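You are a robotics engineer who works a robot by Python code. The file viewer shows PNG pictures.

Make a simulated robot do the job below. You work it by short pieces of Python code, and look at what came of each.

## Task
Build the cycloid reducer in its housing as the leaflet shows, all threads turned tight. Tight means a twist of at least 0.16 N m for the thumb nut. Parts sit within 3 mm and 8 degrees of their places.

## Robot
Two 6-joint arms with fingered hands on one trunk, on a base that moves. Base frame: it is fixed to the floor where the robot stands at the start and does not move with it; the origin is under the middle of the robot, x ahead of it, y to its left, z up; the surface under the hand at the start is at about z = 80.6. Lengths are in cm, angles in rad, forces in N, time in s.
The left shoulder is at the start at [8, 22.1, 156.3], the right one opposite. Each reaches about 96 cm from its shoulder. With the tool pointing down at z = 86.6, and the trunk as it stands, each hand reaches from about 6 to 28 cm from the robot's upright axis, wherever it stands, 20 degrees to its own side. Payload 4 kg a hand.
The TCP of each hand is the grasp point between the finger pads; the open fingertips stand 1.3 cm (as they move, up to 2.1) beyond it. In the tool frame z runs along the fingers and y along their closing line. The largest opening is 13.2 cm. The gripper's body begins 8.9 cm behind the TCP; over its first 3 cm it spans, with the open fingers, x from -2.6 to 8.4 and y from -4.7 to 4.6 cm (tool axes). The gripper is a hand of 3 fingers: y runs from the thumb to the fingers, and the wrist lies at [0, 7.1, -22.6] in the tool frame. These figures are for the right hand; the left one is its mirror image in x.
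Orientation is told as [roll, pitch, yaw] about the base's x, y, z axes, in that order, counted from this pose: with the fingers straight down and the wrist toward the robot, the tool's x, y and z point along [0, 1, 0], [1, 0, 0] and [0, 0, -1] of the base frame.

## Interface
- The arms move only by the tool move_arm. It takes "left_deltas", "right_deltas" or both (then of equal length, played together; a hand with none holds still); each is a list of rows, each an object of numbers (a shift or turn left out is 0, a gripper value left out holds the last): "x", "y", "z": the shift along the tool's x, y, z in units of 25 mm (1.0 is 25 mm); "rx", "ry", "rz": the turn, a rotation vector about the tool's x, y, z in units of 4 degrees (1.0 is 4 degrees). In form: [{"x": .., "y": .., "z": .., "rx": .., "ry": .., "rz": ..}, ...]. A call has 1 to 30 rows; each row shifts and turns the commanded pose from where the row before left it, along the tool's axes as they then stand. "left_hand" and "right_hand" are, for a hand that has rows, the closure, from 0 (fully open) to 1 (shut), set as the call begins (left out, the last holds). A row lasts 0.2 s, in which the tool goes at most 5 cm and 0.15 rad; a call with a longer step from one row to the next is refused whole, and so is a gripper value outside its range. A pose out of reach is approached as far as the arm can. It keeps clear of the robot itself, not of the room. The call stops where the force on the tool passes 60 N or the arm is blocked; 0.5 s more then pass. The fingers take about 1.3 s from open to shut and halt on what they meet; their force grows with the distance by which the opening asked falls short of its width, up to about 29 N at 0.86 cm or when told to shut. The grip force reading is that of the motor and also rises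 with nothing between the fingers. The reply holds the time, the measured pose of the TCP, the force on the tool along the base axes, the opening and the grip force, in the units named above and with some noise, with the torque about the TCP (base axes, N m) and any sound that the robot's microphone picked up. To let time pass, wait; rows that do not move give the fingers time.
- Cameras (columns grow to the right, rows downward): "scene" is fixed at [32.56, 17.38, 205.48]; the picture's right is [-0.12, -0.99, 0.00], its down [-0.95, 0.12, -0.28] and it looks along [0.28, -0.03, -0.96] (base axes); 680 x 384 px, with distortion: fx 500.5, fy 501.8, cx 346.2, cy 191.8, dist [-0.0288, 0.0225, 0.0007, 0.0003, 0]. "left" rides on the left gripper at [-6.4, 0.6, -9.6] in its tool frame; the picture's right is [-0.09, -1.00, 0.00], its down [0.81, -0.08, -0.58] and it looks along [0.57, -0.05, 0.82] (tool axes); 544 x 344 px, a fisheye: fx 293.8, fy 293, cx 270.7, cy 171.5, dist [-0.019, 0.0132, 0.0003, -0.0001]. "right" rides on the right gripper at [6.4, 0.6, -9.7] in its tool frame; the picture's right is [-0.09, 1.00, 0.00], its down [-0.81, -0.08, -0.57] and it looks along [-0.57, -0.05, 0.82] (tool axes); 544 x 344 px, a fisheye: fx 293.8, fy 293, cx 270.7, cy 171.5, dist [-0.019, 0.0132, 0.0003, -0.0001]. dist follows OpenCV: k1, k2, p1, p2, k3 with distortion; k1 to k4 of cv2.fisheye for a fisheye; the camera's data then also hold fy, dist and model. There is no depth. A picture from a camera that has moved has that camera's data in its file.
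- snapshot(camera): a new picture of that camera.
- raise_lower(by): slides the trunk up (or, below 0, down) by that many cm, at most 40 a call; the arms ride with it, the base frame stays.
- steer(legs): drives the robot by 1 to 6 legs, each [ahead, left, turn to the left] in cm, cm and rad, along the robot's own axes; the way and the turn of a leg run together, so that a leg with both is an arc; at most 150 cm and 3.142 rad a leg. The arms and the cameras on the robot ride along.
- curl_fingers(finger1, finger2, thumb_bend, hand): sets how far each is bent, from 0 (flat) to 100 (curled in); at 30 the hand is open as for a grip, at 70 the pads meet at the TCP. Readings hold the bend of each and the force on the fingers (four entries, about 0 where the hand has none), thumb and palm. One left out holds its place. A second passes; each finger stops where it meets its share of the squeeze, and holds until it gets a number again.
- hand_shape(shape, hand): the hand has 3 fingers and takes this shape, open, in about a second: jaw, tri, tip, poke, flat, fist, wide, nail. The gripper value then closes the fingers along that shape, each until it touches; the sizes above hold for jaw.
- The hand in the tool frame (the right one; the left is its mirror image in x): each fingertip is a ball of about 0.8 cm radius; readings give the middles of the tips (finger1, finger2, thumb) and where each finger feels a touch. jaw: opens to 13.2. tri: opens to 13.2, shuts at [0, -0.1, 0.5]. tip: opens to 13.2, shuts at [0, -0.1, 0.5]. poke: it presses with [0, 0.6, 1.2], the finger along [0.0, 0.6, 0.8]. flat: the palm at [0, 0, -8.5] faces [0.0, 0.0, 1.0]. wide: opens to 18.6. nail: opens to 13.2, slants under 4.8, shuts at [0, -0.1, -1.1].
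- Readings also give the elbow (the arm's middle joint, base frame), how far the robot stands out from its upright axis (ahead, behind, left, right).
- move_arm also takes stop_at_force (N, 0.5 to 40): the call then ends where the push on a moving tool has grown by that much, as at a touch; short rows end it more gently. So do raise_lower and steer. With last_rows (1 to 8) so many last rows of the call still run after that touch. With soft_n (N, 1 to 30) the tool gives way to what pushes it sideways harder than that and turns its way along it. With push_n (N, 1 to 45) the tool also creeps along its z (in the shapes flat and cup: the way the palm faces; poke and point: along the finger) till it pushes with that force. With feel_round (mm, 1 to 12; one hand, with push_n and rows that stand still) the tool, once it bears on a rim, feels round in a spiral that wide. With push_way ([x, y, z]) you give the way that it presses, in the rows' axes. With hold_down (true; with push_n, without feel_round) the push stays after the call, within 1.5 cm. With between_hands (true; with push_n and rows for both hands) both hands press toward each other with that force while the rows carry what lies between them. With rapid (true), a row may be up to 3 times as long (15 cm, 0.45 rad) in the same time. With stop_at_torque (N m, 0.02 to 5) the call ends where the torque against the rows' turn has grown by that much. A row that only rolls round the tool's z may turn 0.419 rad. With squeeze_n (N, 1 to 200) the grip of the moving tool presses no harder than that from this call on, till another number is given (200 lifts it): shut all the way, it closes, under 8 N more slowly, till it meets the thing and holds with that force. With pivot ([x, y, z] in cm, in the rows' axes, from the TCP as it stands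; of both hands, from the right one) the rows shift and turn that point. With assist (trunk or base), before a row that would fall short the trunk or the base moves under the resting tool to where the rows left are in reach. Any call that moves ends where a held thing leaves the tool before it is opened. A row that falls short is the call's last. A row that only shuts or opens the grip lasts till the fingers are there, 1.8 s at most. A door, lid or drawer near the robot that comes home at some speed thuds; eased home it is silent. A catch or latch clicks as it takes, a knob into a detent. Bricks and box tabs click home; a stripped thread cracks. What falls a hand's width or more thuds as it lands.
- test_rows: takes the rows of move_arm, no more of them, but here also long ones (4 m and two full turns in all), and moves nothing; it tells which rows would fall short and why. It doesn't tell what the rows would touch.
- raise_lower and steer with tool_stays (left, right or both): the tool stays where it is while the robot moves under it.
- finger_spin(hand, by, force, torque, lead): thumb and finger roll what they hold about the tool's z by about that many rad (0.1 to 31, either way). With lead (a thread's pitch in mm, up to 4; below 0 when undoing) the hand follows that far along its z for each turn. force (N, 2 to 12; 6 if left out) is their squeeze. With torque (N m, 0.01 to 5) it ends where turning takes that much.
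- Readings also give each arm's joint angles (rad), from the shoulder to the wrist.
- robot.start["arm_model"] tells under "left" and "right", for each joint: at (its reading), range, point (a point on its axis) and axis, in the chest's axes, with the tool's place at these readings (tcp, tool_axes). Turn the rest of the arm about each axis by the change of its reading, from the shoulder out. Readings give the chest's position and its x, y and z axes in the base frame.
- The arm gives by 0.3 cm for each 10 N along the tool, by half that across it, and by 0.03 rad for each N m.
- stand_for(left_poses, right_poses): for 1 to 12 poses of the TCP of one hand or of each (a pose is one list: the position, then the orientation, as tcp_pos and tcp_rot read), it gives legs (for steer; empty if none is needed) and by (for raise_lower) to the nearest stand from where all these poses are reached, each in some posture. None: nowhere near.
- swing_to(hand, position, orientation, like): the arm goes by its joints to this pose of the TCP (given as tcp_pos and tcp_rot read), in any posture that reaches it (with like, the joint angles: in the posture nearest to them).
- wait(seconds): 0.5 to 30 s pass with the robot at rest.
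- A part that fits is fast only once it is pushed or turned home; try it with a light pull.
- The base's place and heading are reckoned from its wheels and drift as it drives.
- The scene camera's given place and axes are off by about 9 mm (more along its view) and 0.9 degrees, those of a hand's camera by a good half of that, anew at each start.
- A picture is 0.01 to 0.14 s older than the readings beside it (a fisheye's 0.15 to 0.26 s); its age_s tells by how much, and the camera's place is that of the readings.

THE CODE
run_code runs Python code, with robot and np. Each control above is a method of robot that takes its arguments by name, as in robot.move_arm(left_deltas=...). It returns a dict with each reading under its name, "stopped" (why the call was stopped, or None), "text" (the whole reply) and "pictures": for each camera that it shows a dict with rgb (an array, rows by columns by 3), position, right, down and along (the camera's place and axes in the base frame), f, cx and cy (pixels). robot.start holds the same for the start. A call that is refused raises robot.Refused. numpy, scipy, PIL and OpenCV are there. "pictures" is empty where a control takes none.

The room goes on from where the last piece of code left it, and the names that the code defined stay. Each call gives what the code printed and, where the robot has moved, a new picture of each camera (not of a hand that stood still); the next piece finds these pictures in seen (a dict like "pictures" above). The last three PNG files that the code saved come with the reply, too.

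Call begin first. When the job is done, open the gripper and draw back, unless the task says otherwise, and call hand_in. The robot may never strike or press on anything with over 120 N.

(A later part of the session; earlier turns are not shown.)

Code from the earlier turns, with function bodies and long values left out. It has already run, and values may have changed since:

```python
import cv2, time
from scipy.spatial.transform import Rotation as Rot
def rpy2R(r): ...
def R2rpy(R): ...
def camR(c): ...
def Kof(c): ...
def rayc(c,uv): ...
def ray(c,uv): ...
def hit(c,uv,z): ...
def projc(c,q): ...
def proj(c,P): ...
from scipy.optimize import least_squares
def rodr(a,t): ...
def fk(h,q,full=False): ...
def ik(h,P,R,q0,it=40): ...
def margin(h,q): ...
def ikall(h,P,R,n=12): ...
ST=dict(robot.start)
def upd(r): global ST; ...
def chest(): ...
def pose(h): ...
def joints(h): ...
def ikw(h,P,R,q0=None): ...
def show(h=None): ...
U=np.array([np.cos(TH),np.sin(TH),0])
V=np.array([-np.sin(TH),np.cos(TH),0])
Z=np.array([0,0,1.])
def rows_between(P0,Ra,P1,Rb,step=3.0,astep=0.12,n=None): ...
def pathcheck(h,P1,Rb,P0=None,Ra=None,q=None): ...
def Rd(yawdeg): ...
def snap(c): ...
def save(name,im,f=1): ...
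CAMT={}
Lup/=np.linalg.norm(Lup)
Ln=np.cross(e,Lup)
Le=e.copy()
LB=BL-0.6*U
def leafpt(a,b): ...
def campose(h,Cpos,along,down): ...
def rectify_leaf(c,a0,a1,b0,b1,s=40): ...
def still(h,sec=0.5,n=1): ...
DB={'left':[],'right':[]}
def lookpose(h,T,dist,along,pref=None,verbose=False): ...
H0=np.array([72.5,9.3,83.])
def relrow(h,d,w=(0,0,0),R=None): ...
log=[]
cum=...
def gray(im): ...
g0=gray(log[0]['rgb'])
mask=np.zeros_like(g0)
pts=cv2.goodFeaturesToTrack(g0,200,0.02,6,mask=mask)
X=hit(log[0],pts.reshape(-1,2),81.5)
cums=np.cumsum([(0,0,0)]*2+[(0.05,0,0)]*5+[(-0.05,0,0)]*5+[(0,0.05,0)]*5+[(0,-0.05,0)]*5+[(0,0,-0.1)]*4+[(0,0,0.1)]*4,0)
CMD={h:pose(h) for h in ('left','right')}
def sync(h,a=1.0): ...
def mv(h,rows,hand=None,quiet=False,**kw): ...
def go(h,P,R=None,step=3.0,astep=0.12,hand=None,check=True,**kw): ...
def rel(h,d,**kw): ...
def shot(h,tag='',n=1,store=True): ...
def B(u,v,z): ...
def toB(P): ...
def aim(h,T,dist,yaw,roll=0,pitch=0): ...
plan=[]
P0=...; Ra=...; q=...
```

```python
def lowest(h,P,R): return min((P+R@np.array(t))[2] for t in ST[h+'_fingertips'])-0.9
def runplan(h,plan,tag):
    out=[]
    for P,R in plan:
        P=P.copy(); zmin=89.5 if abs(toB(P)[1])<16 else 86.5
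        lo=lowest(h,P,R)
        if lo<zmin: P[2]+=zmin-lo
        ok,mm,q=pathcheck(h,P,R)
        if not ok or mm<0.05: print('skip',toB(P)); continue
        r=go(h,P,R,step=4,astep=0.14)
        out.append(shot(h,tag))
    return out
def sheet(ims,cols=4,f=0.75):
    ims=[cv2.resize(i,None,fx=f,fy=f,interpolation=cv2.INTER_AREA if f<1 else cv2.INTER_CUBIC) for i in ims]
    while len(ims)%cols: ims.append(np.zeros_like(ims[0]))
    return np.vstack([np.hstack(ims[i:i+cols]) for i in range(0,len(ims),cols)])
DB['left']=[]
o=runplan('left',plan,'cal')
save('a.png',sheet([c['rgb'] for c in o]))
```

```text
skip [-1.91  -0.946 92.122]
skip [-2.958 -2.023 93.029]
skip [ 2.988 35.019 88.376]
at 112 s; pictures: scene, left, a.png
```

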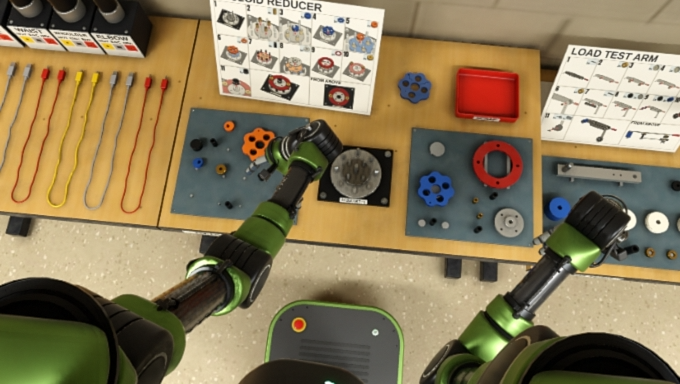

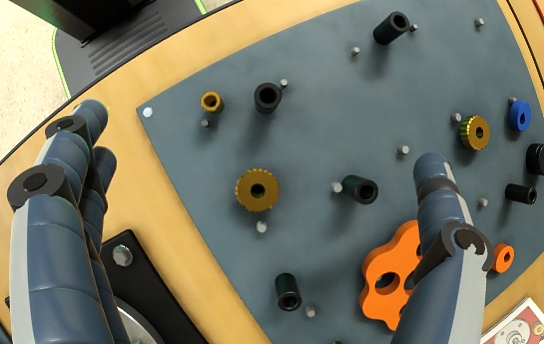

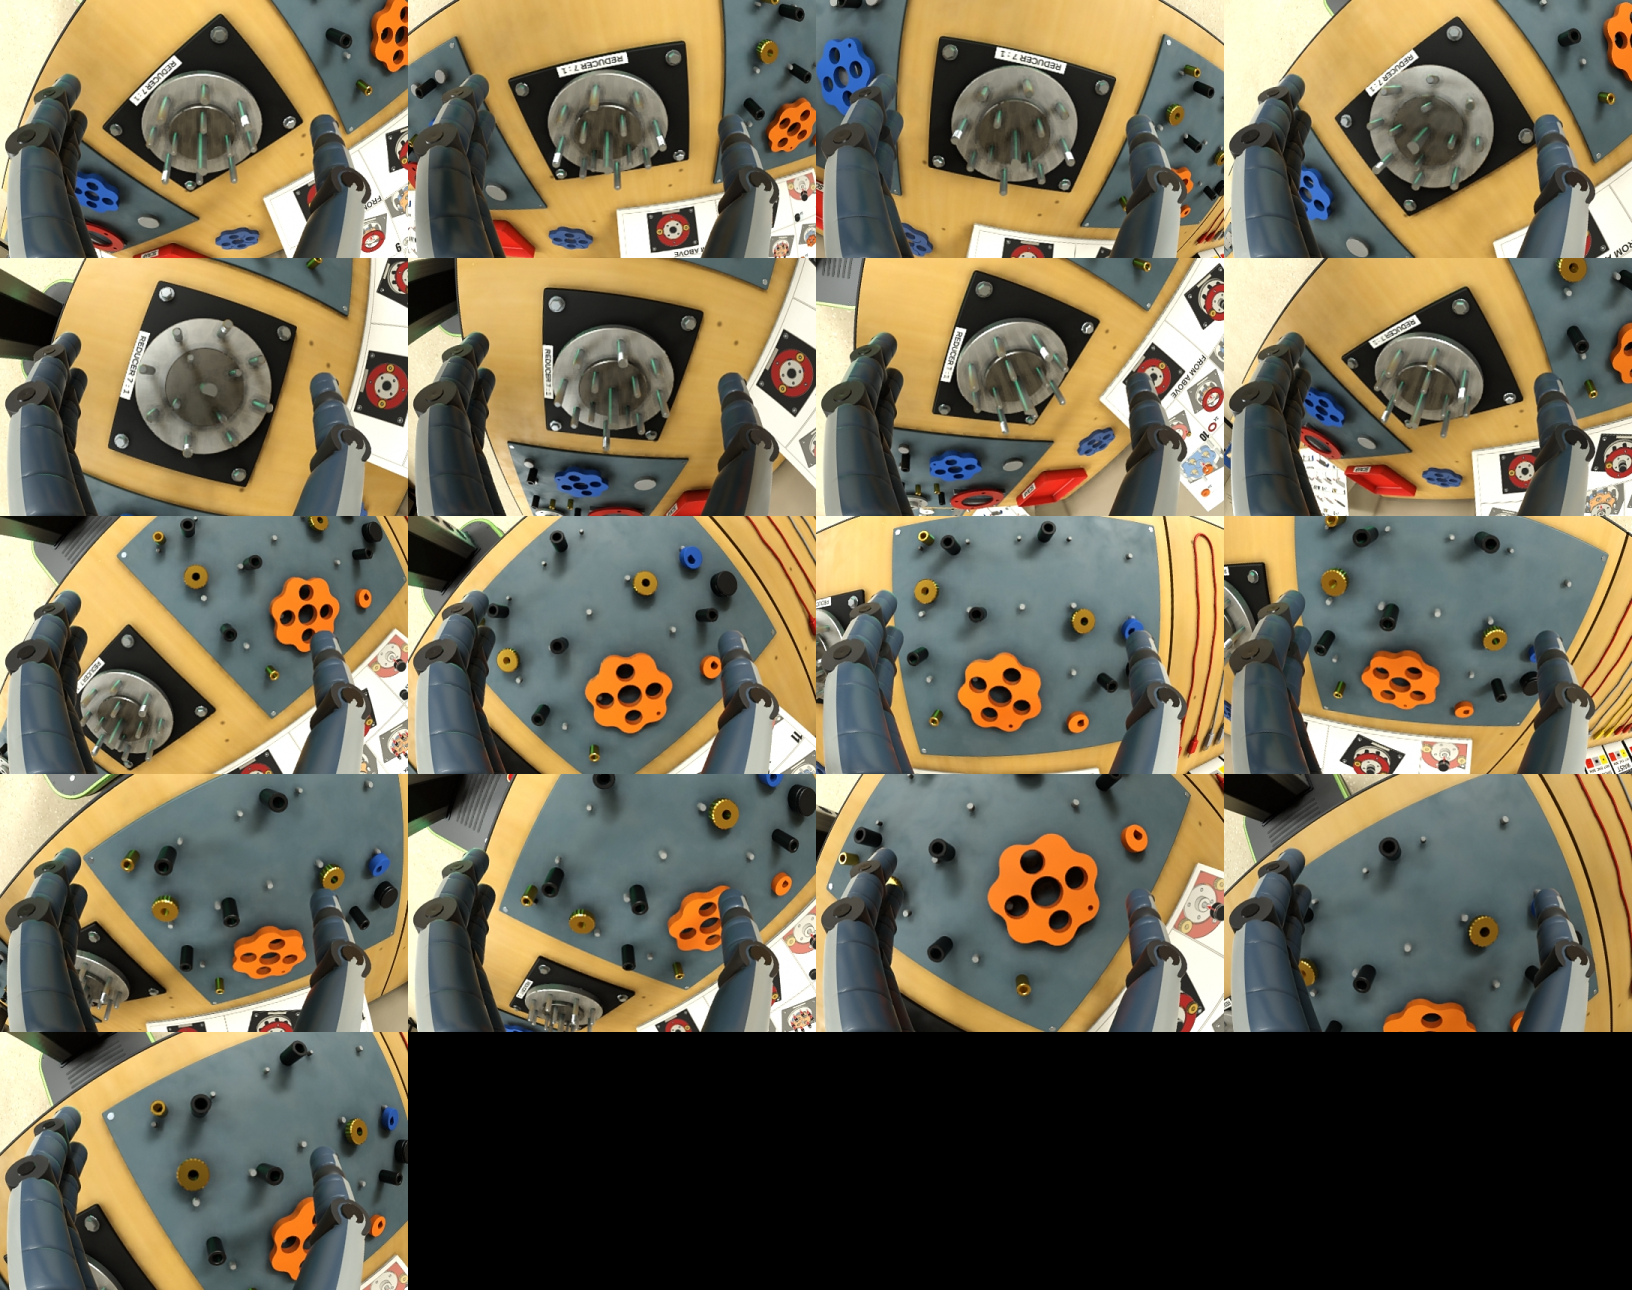

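```python
PARK={'left':(B(-14,36,101),Rd(-140)),'right':(B(-14,-36,101),Rd(115))}
rel('left',[0,0,6]); go('left',*PARK['left'],step=4)
def mir(y): return -y-25
plan=[]
for yaw,roll,pitch,dist,T in [(-135,0,-30,22,B(-7,-32,81)),(-135,0,-30,20,B(-7,-21,81)),(-165,0,0,23,B(-5,-22,81)),(-135,0,0,23,B(-5,-22,81)),(-105,0,0,25,B(0,-28,81)),(-115,0,-25,25,B(0,-28,81)),(-150,0,-30,25,B(0,-28,81)),(-150,0,-30,21,B(3,-35,81)),(-165,0,-30,20,B(0,-22,81)),(-150,0,-20,26,B(0,-14,81)),
   (-150,0,0,24,B(0,0,82)),(-120,0,0,24,B(0,0,82)),(-98,0,-10,23,B(0,0,82)),(-125,10,-15,23,B(0,0,82)),(-150,-15,-20,22,B(0,0,82)),(-180,0,-33,21,B(0,0,82)),(-190,0,0,24,B(0,0,82)),(-215,0,0,24,B(0,0,82)),(-175,15,5,24,B(0,0,82)),(-140,-12,10,26,B(0,0,82))]:
    plan.append(aim('right',T,dist,mir(yaw),roll,-pitch))
o=runplan('right',plan,'cal')
save('a.png',sheet([c['rgb'] for c in o]))
```

```text
skip [ 2.212 -7.148 91.931]
at 153 s; pictures: scene, right, left, a.png
```

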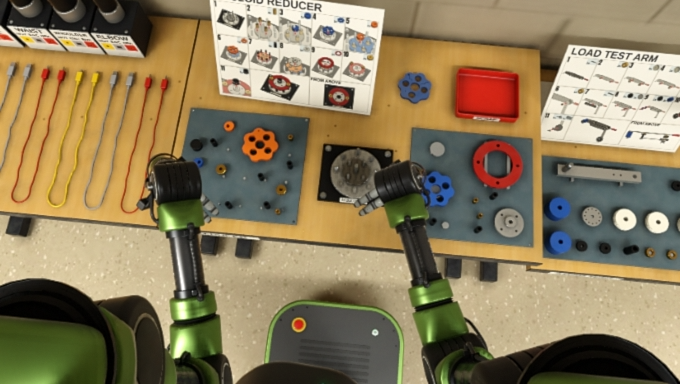

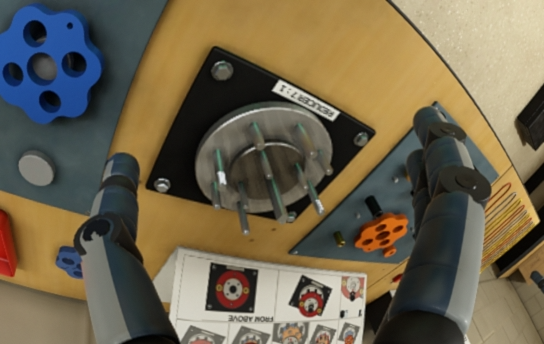

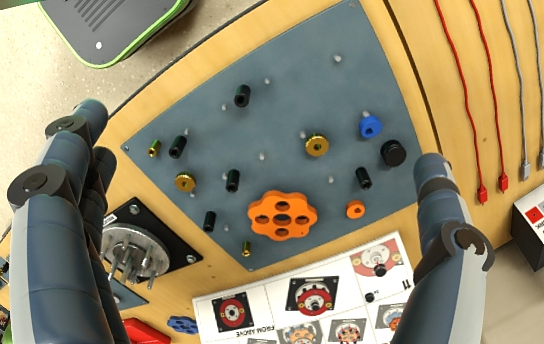

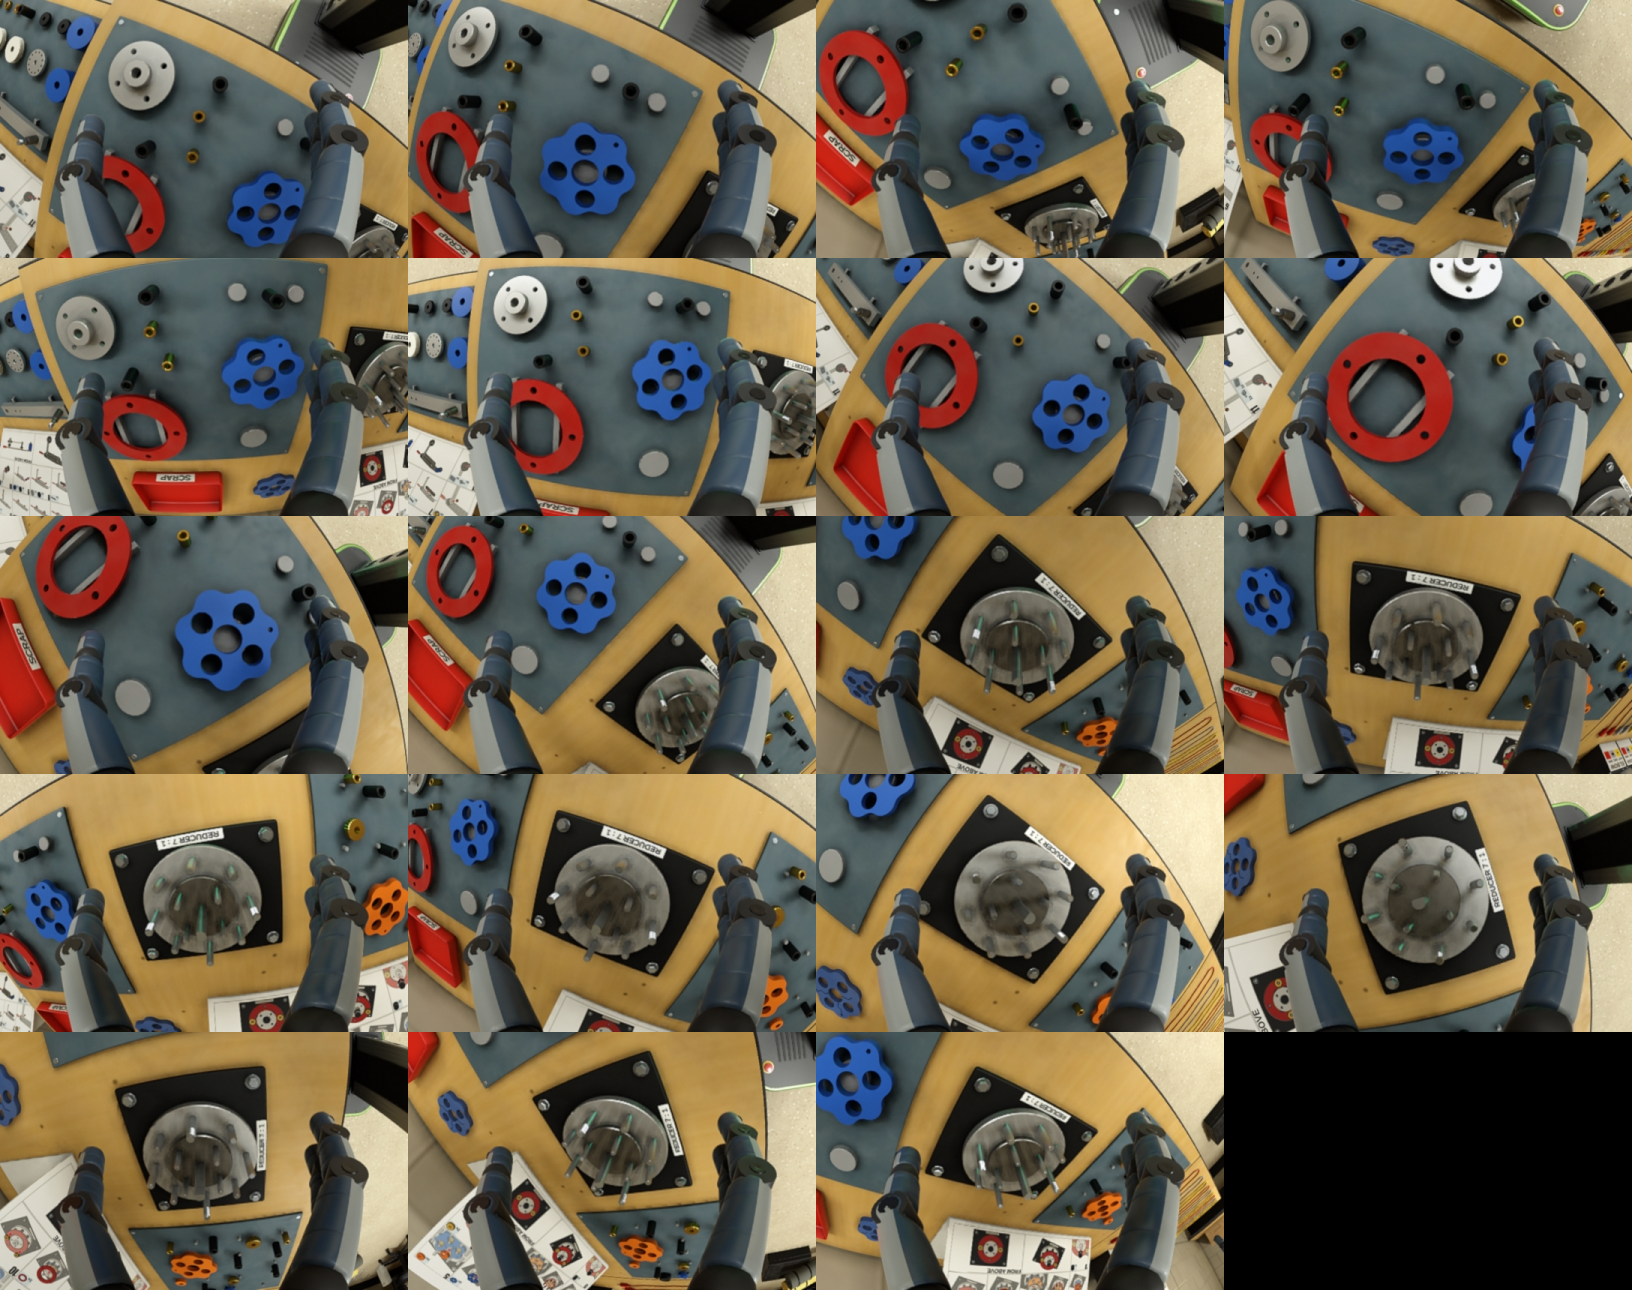

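```python
import scipy.sparse as sp
FR=DB['left']+DB['right']
HE0={}
for h in DB:
    HE0[h]=(np.mean([c['R'].T@(c['position']-c['P']) for c in DB[h]],0),Rot.from_matrix([c['R'].T@camR(c) for c in DB[h]]).mean().as_matrix())
    print(HE0[h], np.std([c['R'].T@(c['position']-c['P']) for c in DB[h]],0), np.std([Rot.from_matrix(HE0[h][1].T@c['R'].T@camR(c)).as_rotvec() for c in DB[h]],0))
    print('read-cmd',np.mean([c['P']-c['cmd'][0] for c in DB[h]],0),np.std([c['P']-c['cmd'][0] for c in DB[h]],0),np.std([Rot.from_matrix(c['cmd'][1].T@c['R']).as_rotvec() for c in DB[h]],0))
HE=dict(HE0)
def setcam(c,Cp,Rc):
    c['position']=np.array(Cp); c['right'],c['down'],c['along']=Rc.T.copy()
for c in FR:
    c['given']=(c['position'].copy(),camR(c)); c['g']=gray(c['rgb']).astype(np.float32)
    setcam(c,c['P']+c['R']@HE[c['h']][0],c['R']@HE[c['h']][1])
MASK={}
m=np.ones((344,544),np.uint8)*255
cv2.fillPoly(m,[np.array([(0,344),(0,165),(35,115),(80,90),(115,95),(122,160),(112,240),(140,344)])],0)
cv2.fillPoly(m,[np.array([(385,344),(405,250),(405,150),(450,145),(470,200),(502,245),(490,344)])],0)
MASK['left']=m; MASK['right']=np.minimum(m[:,::-1],np.roll(m[:,::-1],-4,1)); MASK['right']=cv2.erode(MASK['right'],np.ones((9,9),np.uint8))
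def ortho(c,u0,u1,v0,v1,z,s=20,key='rgb',interp=cv2.INTER_CUBIC):
    Vv,Uu=np.meshgrid(np.arange(v1,v0,-1/s),np.arange(u1,u0,-1/s))
    P=H0*[1,1,0]+Uu.reshape(-1,1)*U+Vv.reshape(-1,1)*V+Z*z
    uv=proj(c,P).astype(np.float32).reshape(*Uu.shape,2)
    return cv2.remap(c[key] if isinstance(key,str) else key,uv[...,0],uv[...,1],interp)
def mosaic(frames,u0,u1,v0,v1,z,s):
    acc=0;w=0
    for c in frames:
        mk=ortho(c,u0,u1,v0,v1,z,s,MASK[c['h']],cv2.INTER_NEAREST)[...,None]/255.
        acc=acc+ortho(c,u0,u1,v0,v1,z,s)*mk; w=w+mk
    return (acc/np.maximum(w,1e-3)).astype(np.uint8)
save('a.png',np.vstack([mosaic(DB[h],-22,22,-50,50,80.8,15) for h in DB]))
save('b.png',np.hstack([DB[h][3]['rgb']*(MASK[h][...,None]/510+0.5) for h in DB]).astype(np.uint8))
```

```text
(array([-6.403,  0.64 , -9.609]), array([[-0.092,  0.814,  0.573],
       [-0.996, -0.076, -0.053],
       [ 0.   , -0.575,  0.818]])) [0.09  0.119 0.083] [0.002 0.001 0.001]
read-cmd [-0.011  0.038  0.014] [0.087 0.078 0.103] [0.002 0.002 0.002]
(array([ 6.474,  0.484, -9.638]), array([[-0.093, -0.814, -0.573],
       [ 0.996, -0.076, -0.053],
       [-0.   , -0.575,  0.818]])) [0.093 0.06  0.11 ] [0.001 0.001 0.001]
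read-cmd [ 0.024 -0.014  0.005] [0.096 0.082 0.072] [0.003 0.002 0.003]
at 153 s; pictures: a.png, b.png
```

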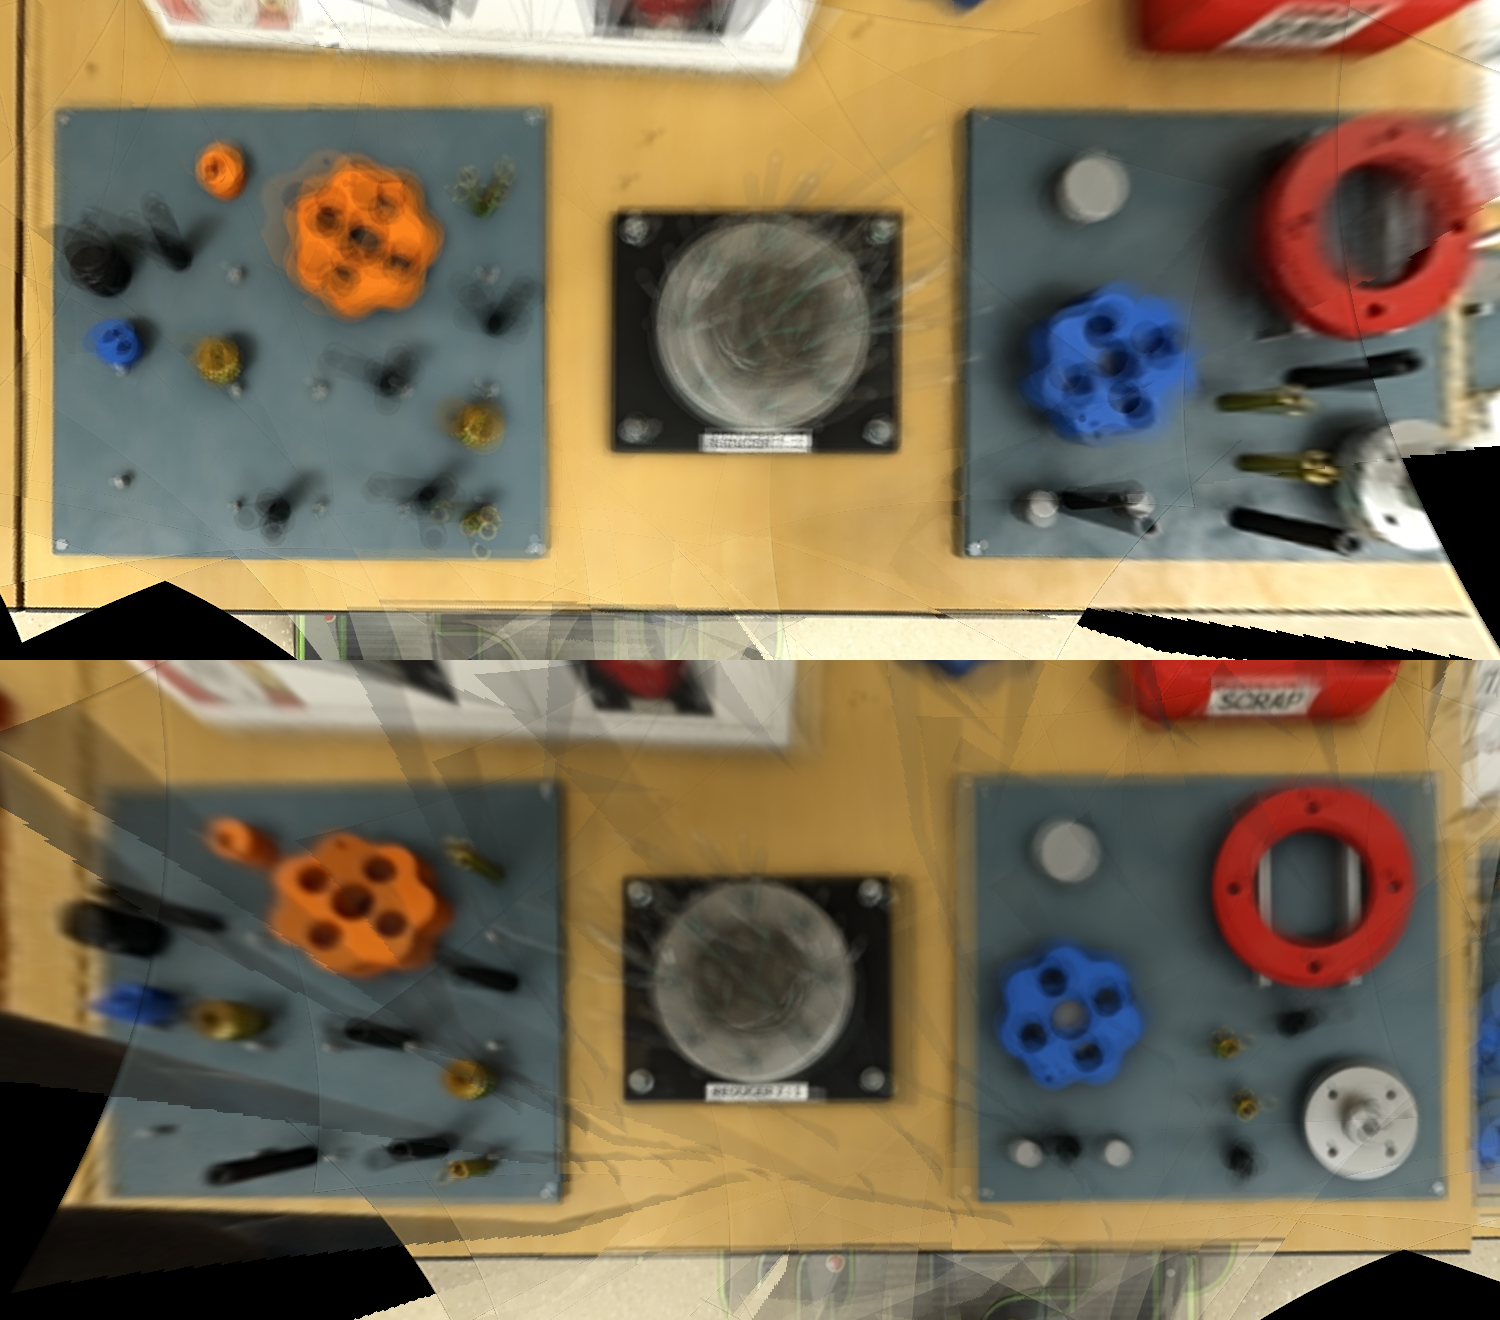

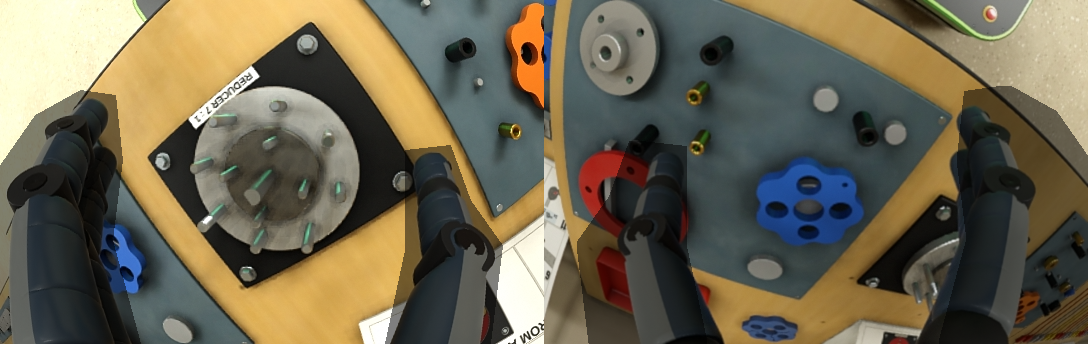

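```python
m=np.ones((344,544),np.uint8)*255
cv2.fillPoly(m,[np.array([(95,344),(75,250),(68,220),(95,190),(100,148),(143,146),(147,240),(187,344)])],0)
cv2.fillPoly(m,[np.array([(368,344),(405,230),(403,150),(408,100),(447,100),(472,130),(499,180),(493,260),(478,344)])],0)
MASK['right']=m
def pxres(c,X,e1,e2):
    uv=proj(c,np.array([X,X+0.1*e1,X+0.1*e2])); J=(uv[1:]-uv[0]).T*10
    return uv[0],J
def samp(c,X,e1,e2,n,ds,key='g'):
    a=np.arange(-n,n+1)*ds; A,Bb=np.meshgrid(a,a)
    uv=proj(c,X+A.reshape(-1,1)*e1+Bb.reshape(-1,1)*e2).astype(np.float32).reshape(2*n+1,2*n+1,2)
    return cv2.remap(c[key],uv[...,0],uv[...,1],cv2.INTER_CUBIC,borderMode=cv2.BORDER_REPLICATE),uv
def visible(c,uv,mask=None):
    u=np.round(uv).astype(int).reshape(-1,2)
    if u.min()<1 or u[:,0].max()>542 or u[:,1].max()>342: return False
    mk=c.get('mask',MASK[c['h']]) if mask is None else mask
    return mk[u[:,1],u[:,0]].min()>0
def matchf(f,c,search,thr=0.8,minres=4.5):
    X,e1,e2=f['X'],f['e1'],f['e2']
    if (X-c['position'])@c['along']<3: return None
    uv0,J=pxres(c,X,e1,e2)
    if not(0<uv0[0]<544 and 0<uv0[1]<344): return None
    sv=np.linalg.svd(J)[1]
    if sv[1]<minres: return None
    n=f['n'];ds=f['ds'];k=int(np.ceil(search/ds))+1
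    T,uv=samp(c,X,e1,e2,n+k,ds)
    if not visible(c,uv[k:-k:3,k:-k:3]): return None
    res=cv2.matchTemplate(T,f['T'],cv2.TM_CCOEFF_NORMED)
    _,mx,_,(ix,iy)=cv2.minMaxLoc(res)
    if mx<thr or ix==0 or iy==0 or ix==2*k or iy==2*k: return None
    r=res[iy-1:iy+2,ix-1:ix+2]
    g=np.array([r[1,2]-r[1,0],r[2,1]-r[0,1]])/2
    xy=(r[2,2]+r[0,0]-r[0,2]-r[2,0])/4
    Hs=np.array([[r[1,2]-2*r[1,1]+r[1,0],xy],[xy,r[2,1]-2*r[1,1]+r[0,1]]])
    ev=np.linalg.eigvalsh(Hs)
    if ev[1]>-0.006: return None
    d=-np.linalg.solve(Hs,g)
    if np.abs(d).max()>1: return None
    Xm=X+(ix-k+d[0])*ds*e1+(iy-k+d[1])*ds*e2
    return proj(c,Xm)[0],mx
def mkfeat(c,X,e1,e2,size,ds=0.08):
    n=int(size/2/ds); T,uv=samp(c,X,e1,e2,n,ds)
    if not visible(c,uv[::3,::3]): return None
    return dict(X=X.copy(),e1=e1,e2=e2,n=n,ds=ds,T=cv2.GaussianBlur(T,(0,0),0.6),ref=c,refuv=proj(c,X)[0])
def flatok(b):
    u,v=b[:2]
    if abs(u)>7.0 and -17<u<17 and abs(v)<12.5 and not (-9<u<8.6 and abs(v+0.5)<10.5): return True
    return False
def detect(frames,size,sep,zplane,region,leaf=True,maxn=150):
    cand=[]
    for c in frames:
        pts=cv2.goodFeaturesToTrack(c['g'],maxn,0.004,7,mask=c.get('mask',MASK[c['h']]),blockSize=5).reshape(-1,2)
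        d=ray(c,pts)
        for di in d:
            t=((LB-c['position'])@Ln)/(di@Ln); X=c['position']+t*di
            a,b=(X-LB)@Le,(X-LB)@Lup
            if t>0 and 0<a<42 and 0<b<29:
                if not leaf or not(1<a<41 and 1.0<b<20): continue
                e1,e2=Le,Lup; kind='leaf'
            else:
                if di[2]>-0.2: continue
                X=c['position']+di*(zplane-c['position'][2])/di[2]; e1,e2=U,V; kind='flat'
                z=region(toB(X))
                if z is None: continue
                X=c['position']+di*(z-c['position'][2])/di[2]
            sv=np.linalg.svd(pxres(c,X,e1,e2)[1])[1][1]
            if sv>7: cand.append((sv*(1.3 if c['h']=='left' else 1),c,X,e1,e2,kind))
    cand.sort(key=lambda x:-x[0]); F=[];Xs=np.zeros((0,3))
    for sv,c,X,e1,e2,kind in cand:
        if len(Xs) and np.linalg.norm(Xs-X,axis=1).min()<sep*(1.5 if kind=='leaf' else 1): continue
        f=mkfeat(c,X,e1,e2,size)
        if f is None: continue
        f['kind']=kind; F.append(f); Xs=np.vstack([Xs,X])
    return F
def region1(b):
    u,v=b[:2]
    if -17.5<u<21 and -48<v<48: return 80.8
    return None
t0=time.time()
FE=detect(FR,2.0,1.0,80.8,region1); print(len(FE),time.time()-t0)
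def matchall(FE,FR,search,thr):
    obs=[]
    for j,f in enumerate(FE):
        o=[]
        for i,c in enumerate(FR):
            if c is f['ref']: o.append((i,j,*f['refuv'],1.0)); continue
            m=matchf(f,c,search,thr)
            if m is not None: o.append((i,j,*m[0],m[1]))
        if len(o)>=4: obs+=o
    return np.array(obs)
OBS=matchall(FE,FR,1.4,0.85); print(OBS.shape,len(set(OBS[:,1])),time.time()-t0, np.bincount(OBS[:,0].astype(int)))
```

```text
438 1.8568944931030273
(1726, 5) 226 13.004656791687012 [49 65 54 43 54 34 41 39 70 54 61 65 34 40 55 19 32 37 56 44 42 50 61 47 28 45 56 48 69 88 68 40 34 24 30 50]
at 153 s; pictures: none, as the robot has not moved
```

```python
def skew(v): return np.array([[0,-v[2],v[1]],[v[2],0,-v[0]],[-v[1],v[0],0]])
def jq(c,q):
    e=1e-4; p0=projc(c,q)
    return p0,np.stack([(projc(c,q+e*np.eye(3)[k])-p0)/e for k in range(3)],2)
def toolmeas(c):
    return 0.5*(c['P']+c['cmd'][0]), c['R']
def BA(FE,FR,OBS,iters=12,sig=0.35,scales=None,sp_=0.06,sr=0.0015):
    js=sorted(set(OBS[:,1].astype(int))); ji={j:k for k,j in enumerate(js)}
    X=np.array([FE[j]['X'] for j in js]); nf=len(FR); oX=6*nf+12; N=oX+3*len(js)
    oi=OBS[:,0].astype(int); oj=np.array([ji[int(j)] for j in OBS[:,1]])
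    for it in range(iters):
        cs=scales[min(it,len(scales)-1)] if scales else 0.5
        Hm=np.zeros((N,N)); g=np.zeros(N); res=np.zeros((len(OBS),2)); pr=[]
        for i,c in enumerate(FR):
            k=np.where(oi==i)[0]; Rc=camR(c)
            if len(k):
                q=(X[oj[k]]-c['position'])@Rc; p,Jq=jq(c,q); r=p-OBS[k,2:4]; res[k]=r
                w=1/(1+(r**2).sum(1)/cs**2)/sig**2
                JX=Jq@Rc.T; Jw=np.array([a@skew(b) for a,b in zip(Jq,q)])
                for a in range(len(k)):
                    J=np.hstack([-JX[a],Jw[a],JX[a]]); id_=np.r_[6*i:6*i+6,oX+3*oj[k[a]]:oX+3*oj[k[a]]+3]
                    Hm[np.ix_(id_,id_)]+=w[a]*J.T@J; g[id_]+=w[a]*J.T@r[a]
            Pm,Rm=toolmeas(c); th,Rh=HE[c['h']]; oh=6*nf+(0 if c['h']=='left' else 6)
            r=np.r_[(c['position']-Pm-Rm@th)/sp_,Rot.from_matrix((Rm@Rh).T@Rc).as_rotvec()/sr]; pr.append(r*np.r_[[sp_]*3,[sr]*3])
            J=np.zeros((6,12)); J[:3,:3]=np.eye(3)/sp_; J[:3,6:9]=-Rm/sp_; J[3:,3:6]=np.eye(3)/sr; J[3:,9:]=-np.eye(3)/sr
            id_=np.r_[6*i:6*i+6,oh:oh+6]; Hm[np.ix_(id_,id_)]+=J.T@J; g[id_]+=J.T@r
        Hm[np.arange(N),np.arange(N)]+=np.r_[np.zeros(oX),np.ones(N-oX)*4]+1e-3
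        d=-np.linalg.solve(Hm,g)
        for i,c in enumerate(FR): setcam(c,c['position']+d[6*i:6*i+3],camR(c)@Rot.from_rotvec(d[6*i+3:6*i+6]).as_matrix())
        for h,oh in (('left',6*nf),('right',6*nf+6)): HE[h]=(HE[h][0]+d[oh:oh+3],HE[h][1]@Rot.from_rotvec(d[oh+3:oh+6]).as_matrix())
        X+=d[oX:].reshape(-1,3)
    C=np.linalg.inv(Hm); sd=np.sqrt(np.diag(C))
    e=np.linalg.norm(res,axis=1); pr=np.array(pr)
    print('median px',np.median(e).round(3),'inl<1',(e<1).mean().round(2),'prior resid',pr.std(0))
    for h,oh in (('left',6*nf),('right',6*nf+6)): print(h,HE[h][0],Rot.from_matrix(HE0[h][1].T@HE[h][1]).as_rotvec(),'sd',sd[oh:oh+6])
    for j,k in ji.items():
        FE[j]['Xn']=X[k]; FE[j]['sd']=sd[oX+3*k:oX+3*k+3]; ee=e[oj==k]; FE[j]['err']=np.median(ee); FE[j]['nin']=int((ee<0.7).sum()); FE[j]['nobs']=len(ee)
    return e,pr
e,pr=BA(FE,FR,OBS,14,scales=[6,4,3,2,2,1.5,1,1,0.7,0.5])
G=[f for f in FE if 'Xn' in f and f['err']<0.5 and f['nin']>=4]
print(len(G))
Lf=np.array([f['Xn'] for f in G if f['kind']=='leaf']); 
cen=Lf.mean(0); uu,ss,vv=np.linalg.svd(Lf-cen); print(len(Lf),cen,vv[2],ss/np.sqrt(len(Lf)),Ln,(cen-LB)@Ln)
for f in G:
    if f['kind']=='flat': print(toB(f['Xn']),f['nin'],f['nobs'],round(f['err'],2),end=' | ')
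```

```text
median px 0.194 inl<1 0.9 prior resid [0.043 0.034 0.049 0.001 0.001 0.001]
left [-6.047  0.436 -9.344] [ 0.001  0.011 -0.009] sd [0.028 0.028 0.032 0.001 0.001 0.001]
right [  6.927   0.672 -10.649] [-0.004 -0.003  0.002] sd [0.029 0.028 0.033 0.001 0.001 0.001]
183
24 [95.965 21.223 83.419] [-0.836  0.224  0.502] [11.496  1.624  0.022] [-0.825  0.231  0.516] -0.19240975607362257
[-11.277  28.76   81.329] 5 5 0.2 | [ 3.46  24.289 81.976] 11 11 0.14 | [ 3.359 26.476 82.202] 8 9 0.32 | [ 4.467 25.425 82.015] 10 10 0.16 | [ 3.769 22.957 81.884] 12 12 0.21 | [ 4.516 26.678 82.142] 7 7 0.09 | [ 5.185 24.832 82.002] 8 9 0.2 | [ 2.439 27.319 82.257] 9 9 0.14 | [-5.983 18.982 82.158] 5 5 0.09 | [ 5.057 23.269 81.912] 8 11 0.37 | [ 3.175 28.156 82.314] 7 7 0.28 | [ 4.547 21.677 81.712] 10 10 0.31 | [ 5.738 27.28  82.137] 6 6 0.12 | [ 7.085 25.009 81.905] 5 7 0.17 | [-3.849 34.102 81.306] 6 6 0.23 | [-4.111 17.817 81.353] 4 4 0.33 | [ 7.481 23.807 81.805] 7 7 0.38 | [ 7.107 27.396 82.134] 6 6 0.26 | [ 6.236 21.267 81.653] 12 12 0.13 | [-4.138 23.155 81.29 ] 10 11 0.15 | [ 7.949 25.559 81.917] 8 8 0.14 | [ 7.321 22.247 81.646] 11 11 0.13 | [-3.031 25.    80.815] 4 7 0.49 | [ 6.286 28.965 82.231] 5 5 0.18 | [-3.801 28.627 81.312] 5 5 0.11 | [-7.531  9.058 80.513] 12 15 0.41 | [ 7.958 28.353 82.143] 4 4 0.34 | [-6.912  7.931 80.904] 7 9 0.47 | [ 7.241 29.267 82.23 ] 5 5 0.14 | [ 8.81  22.603 81.666] 7 8 0.12 | [ 0.852 18.05  80.734] 8 9 0.36 | [ 9.568 25.025 81.837] 6 6 0.1 | [-2.007 34.938 82.101] 7 7 0.14 | [ 3.931 17.91  81.37 ] 5 5 0.09 | [-7.549 -1.833 80.88 ] 19 19 0.13 | [ 9.68  24.107 81.79 ] 4 6 0.16 | [-7.378 -3.645 80.875] 20 20 0.17 | [-7.623 -0.582 80.886] 11 11 0.14 | [-14.047  14.746  80.753] 5 5 0.16 | [ 9.57  27.099 81.95 ] 5 5 0.13 | [-6.966  0.248 80.883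] 11 11 0.05 | [-6.171 -1.682 80.883] 15 15 0.23 | [-6.956  1.406 80.901] 14 14 0.1 | [-7.64   2.178 80.88 ] 9 9 0.13 | [-7.371  3.143 80.886] 19 19 0.15 | [10.28  26.476 81.935] 5 5 0.15 | [-3.174 24.924 83.454] 5 9 0.21 | [-0.768 34.729 81.952] 4 6 0.19 | [-6.409 -7.842 80.983] 15 15 0.25 | [-6.445  7.375 80.951] 16 16 0.25 | [ 0.153 16.896 80.738] 10 11 0.19 | [ 4.254 33.651 81.337] 4 4 0.15 | [-0.053 17.249 80.846] 4 6 0.3 | [-7.389 -9.608 80.558] 14 18 0.38 | [ 6.199  8.147 80.883] 6 6 0.22 | [-9.841 41.974 81.248] 4 4 0.19 | [-6.061  2.272 80.894] 8 10 0.33 | [ 4.794  4.395 82.043] 5 9 0.44 | [ 8.182  9.249 80.512] 9 9 0.3 | [ 3.898 28.08  82.299] 5 7 0.26 | [ 7.4    7.355 80.954] 5 5 0.34 | [ -1.664 -22.293  82.615] 4 4 0.29 | [ -1.752 -23.423  82.615] 13 13 0.17 | [ -0.648 -22.854  82.627] 10 13 0.17 | [ -1.125 -24.536  82.601] 12 13 0.13 | [ -3.54  -22.538  82.591] 10 11 0.41 | [ -3.967 -21.557  82.612] 10 11 0.27 | [ -2.771 -20.416  82.53 ] 5 6 0.19 | [ 1.167 17.296 83.445] 4 5 0.34 | [  0.349 -21.015  82.581] 14 14 0.09 | [ -0.414 -20.358  82.558] 12 12 0.16 | [-10.26  -18.593  81.527] 8 8 0.12 | [ 2.65  22.431 81.897] 6 10 0.3 | [-6.05   8.358 80.928] 5 6 0.11 | [ -4.6   -23.3    82.559] 12 12 0.14 | [-11.355 -19.081  81.428] 4 7 0.21 | [-10.28  -23.774  81.534] 10 10 0.18 | [ -2.514 -19.474  82.615] 11 12 0.31 | [ -5.801 -19.812  82.599] 11 11 0.1 | [-11.28  -23.405  81.562] 6 6 0.22 | [ -5.337 -22.352  82.587] 11 11 0.21 | [  0.541 -34.429  81.833] 5 5 0.15 | [  0.025 -19.255  82.579] 14 14 0.15 | [  1.505 -36.811  82.492] 9 9 0.09 | [ 6.516 26.739 82.079] 5 7 0.39 | [ -4.093 -18.918  82.582] 12 12 0.13 | [-6.747 -8.671 80.873] 9 10 0.35 | [ 6.429 -7.629 81.011] 8 8 0.33 | [-11.227 -25.09   81.504] 10 10 0.28 | [10.798  8.241 79.995] 11 11 0.08 | [ 8.966 35.489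 81.631] 5 5 0.06 | [10.927 34.109 81.633] 5 5 0.15 | [ 5.636 24.86  81.935] 6 7 0.26 | [10.145 35.139 81.628] 5 5 0.08 | [ 4.155 38.284 80.758] 6 6 0.26 | [-2.907 23.941 83.457] 4 6 0.15 | [-13.78  -15.383  80.614] 5 6 0.36 | [-6.225  0.879 80.901] 9 9 0.17 | [  6.2   -31.904  82.504] 7 7 0.08 | [ -9.833 -21.365  80.754] 4 5 0.37 | [  7.988 -10.173  80.512] 10 13 0.28 | [-6.013 -7.708 80.976] 14 17 0.38 | [-10.161 -24.875  81.509] 9 10 0.22 | [ -6.676 -37.323  82.134] 5 5 0.16 | [-10.576 -38.511  82.157] 5 5 0.15 | [ -6.816 -38.419  82.136] 7 7 0.14 | [ 5.147 37.432 80.712] 6 6 0.13 | [14.323 14.897 80.603] 7 7 0.11 | [  7.588 -21.192  81.465] 6 6 0.25 | [  9.359 -34.458  81.891] 6 7 0.42 | [  8.262 -22.761  81.476] 10 10 0.16 | [13.94   6.906 80.   ] 9 9 0.04 | [  7.902 -19.909  81.483] 8 9 0.23 | [-2.845 24.031 83.484] 4 4 0.05 | [  8.609 -40.712  81.911] 4 4 0.1 | [15.253 13.809 80.408] 6 6 0.23 | [  6.575 -42.694  82.536] 7 7 0.04 | [  9.541 -39.742  81.938] 5 6 0.33 | [ -8.549 -40.09   83.322] 5 5 0.11 | [-11.762 -17.958  81.527] 7 8 0.43 | [ -3.341 -17.883  82.576] 12 12 0.17 | [ -5.68  -42.575  82.202] 6 6 0.22 | [ -7.448 -40.508  83.24 ] 4 4 0.15 | [ -8.463 -38.972  82.278] 4 5 0.32 | [-5.537  8.133 81.074] 8 9 0.36 | [  0.04  -33.585  81.779] 4 4 0.12 | [  8.976 -19.29   81.491] 5 5 0.2 | [-10.618 -17.534  81.494] 10 10 0.24 | [ 11.733 -36.764  82.533] 6 6 0.08 | [-10.881 -42.269  82.195] 4 4 0.09 | [ 6.194 -8.26  80.92 ] 4 4 0.29 | [-6.123 19.034 82.158] 5 5 0.16 | [ 10.651 -19.619  81.569] 8 10 0.13 | [-1.916 35.202 82.128] 6 6 0.11 | [  0.531 -39.517  81.83 ] 5 5 0.18 | [-11.041 -37.374  82.161] 6 6 0.15 | [ 6.795 -9.159 80.89 ] 9 9 0.47 | [-11.628 -32.942  83.463] 7 7 0.24 | [  1.382 -18.73   82.553] 9 10 0.2 | [-13.896  14.716  80.674] 4 4 0.12 | [ 5.896 -0.364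 85.339] 4 4 0.19 | [ 14.641 -15.076  80.491] 5 5 0.2 | [-5.923  7.11  80.931] 9 15 0.47 | [-12.119 -32.998  83.522] 5 5 0.22 | [  8.398 -10.466  80.26 ] 7 9 0.3 | [ -0.633 -24.481  82.596] 9 12 0.2 | [ 8.62  18.006 82.73 ] 4 4 0.17 | [  9.238 -23.133  81.523] 5 5 0.18 | [  2.902 -20.449  82.63 ] 7 9 0.25 | [ -0.723 -21.278  82.335] 4 6 0.44 | [ -5.792 -19.922  82.603] 9 9 0.16 | [  1.86  -22.949  82.541] 11 13 0.33 | [ 15.288 -14.153  80.302] 7 7 0.29 | [ -2.783 -19.322  82.59 ] 7 8 0.16 | [10.649  8.541 80.004] 15 15 0.09 | [13.879  6.759 79.995] 13 13 0.07 | [  0.291 -20.904  82.58 ] 14 14 0.1 | [ -2.879 -21.123  82.276] 4 4 0.24 | [  6.766 -42.059  82.535] 6 6 0.05 |
at 153 s; pictures: none, as the robot has not moved
```

```python
Ln=vv[2]*np.sign(vv[2]@Ln); Le=Le-Ln*(Le@Ln); Le/=np.linalg.norm(Le); Lup=np.cross(Ln,Le); Lup*=np.sign(Lup[2]); LB=LB+Ln*((cen-LB)@Ln)
def region2(b):
    u,v=b[:2]
    if not(-17.5<u<21 and -48<v<48): return None
    if -8.5<u<8.5 and -10.5<v<9.7:
        return 80.85 if np.hypot(u,v+0.4)>6.5 else None
    if abs(u)<15.5 and abs(v)>13.5: return 80.6 if (abs(u)>13.2 and (abs(v)<16.5 or abs(v)>43)) else None
    return 80.0
G=[f for f in FE if 'Xn' in f and f['err']<0.45 and f['nin']>=4]
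FE2=[]
for f in G:
    if f['kind']=='leaf': continue
    g=mkfeat(f['ref'],f['Xn'],U,V,1.6)
    if g is not None: g['kind']='flat'; FE2.append(g)
Xs=np.array([f['X'] for f in FE2])
for f in detect(FR,1.8,0.9,80.5,region2,maxn=300):
    if np.linalg.norm(Xs-f['X'],axis=1).min()>0.8: FE2.append(f)
print(len(FE2))
OBS2=matchall(FE2,FR,0.35,0.85); print(OBS2.shape)
e,pr=BA(FE2,FR,OBS2,10,scales=[1,0.7,0.5,0.4,0.3],sig=0.25,sp_=0.05,sr=0.0012)
print(pr)
save('a.png',mosaic(FR,-17,17,-48,48,80.6,18))
tops=[DB['left'][4],DB['right'][15]]
save('b.png',np.hstack([ortho(c,-9,9,-10.5,10,80.85,40) for c in tops]))
```

```text
370
(1754, 5)
median px 0.143 inl<1 0.95 prior resid [0.045 0.036 0.046 0.001 0.001 0.001]
left [-6.05   0.424 -9.347] [ 0.001  0.011 -0.009] sd [0.023 0.023 0.028 0.001 0.001 0.001]
right [  6.937   0.663 -10.642] [-0.004 -0.003  0.003] sd [0.024 0.024 0.029 0.001 0.001 0.001]
[[-0.059  0.033 -0.022  0.002 -0.    -0.001]
 [-0.127  0.041  0.001 -0.     0.    -0.001]
 [-0.051 -0.049  0.019  0.001  0.    -0.001]
 [-0.035 -0.031 -0.044 -0.001 -0.001 -0.   ]
 [-0.013 -0.04  -0.067 -0.001 -0.001  0.003]
 [-0.04  -0.056 -0.01   0.    -0.    -0.   ]
 [-0.015 -0.043 -0.024 -0.    -0.     0.002]
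 [ 0.059 -0.059 -0.003 -0.001 -0.     0.002]
 [-0.009  0.055  0.106  0.    -0.001 -0.001]
 [ 0.034  0.054  0.04   0.     0.001  0.001]
 [ 0.003  0.016 -0.016  0.     0.    -0.001]
 [ 0.005  0.015 -0.008 -0.001  0.002 -0.001]
 [ 0.069  0.042  0.015  0.     0.     0.001]
 [-0.025  0.012  0.057 -0.     0.     0.   ]
 [-0.021  0.069 -0.014  0.001 -0.001 -0.001]
 [ 0.101 -0.025 -0.007 -0.001  0.    -0.   ]
 [ 0.03  -0.042 -0.029 -0.001 -0.001 -0.001]
 [ 0.062  0.003  0.021 -0.001  0.001  0.   ]
 [-0.01   0.037  0.092 -0.001  0.001  0.   ]
 [ 0.055 -0.023 -0.05   0.     0.    -0.   ]
 [ 0.025  0.015 -0.001  0.    -0.    -0.001]
 [ 0.046 -0.008  0.041 -0.    -0.    -0.001]
 [-0.062  0.05   0.025  0.001  0.001  0.001]
 [-0.03   0.023 -0.008  0.001  0.001  0.001]
 [-0.036  0.01  -0.044  0.001 -0.     0.001]
 [ 0.057 -0.005  0.019 -0.    -0.001 -0.001]
 [ 0.034  0.038  0.045 -0.    -0.001  0.   ]
 [ 0.011 -0.016  0.03   0.001 -0.     0.001]
 [ 0.009 -0.035  0.078  0.     0.     0.001]
 [ 0.001  0.021 -0.11   0.001 -0.001 -0.001]
 [-0.015 -0.016 -0.049 -0.     0.001 -0.002]
 [-0.056 -0.003  0.038  0.001 -0.001  0.001]
 [ 0.001 -0.    -0.057  0.    -0.     0.   ]
 [-0.001 -0.041 -0.041  0.001  0.001 -0.002]
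 [ 0.029  0.012 -0.057  0.001 -0.    -0.   ]
 [-0.026 -0.055  0.035 -0.003 -0.001 -0.   ]]
at 153 s; pictures: a.png, b.png
```

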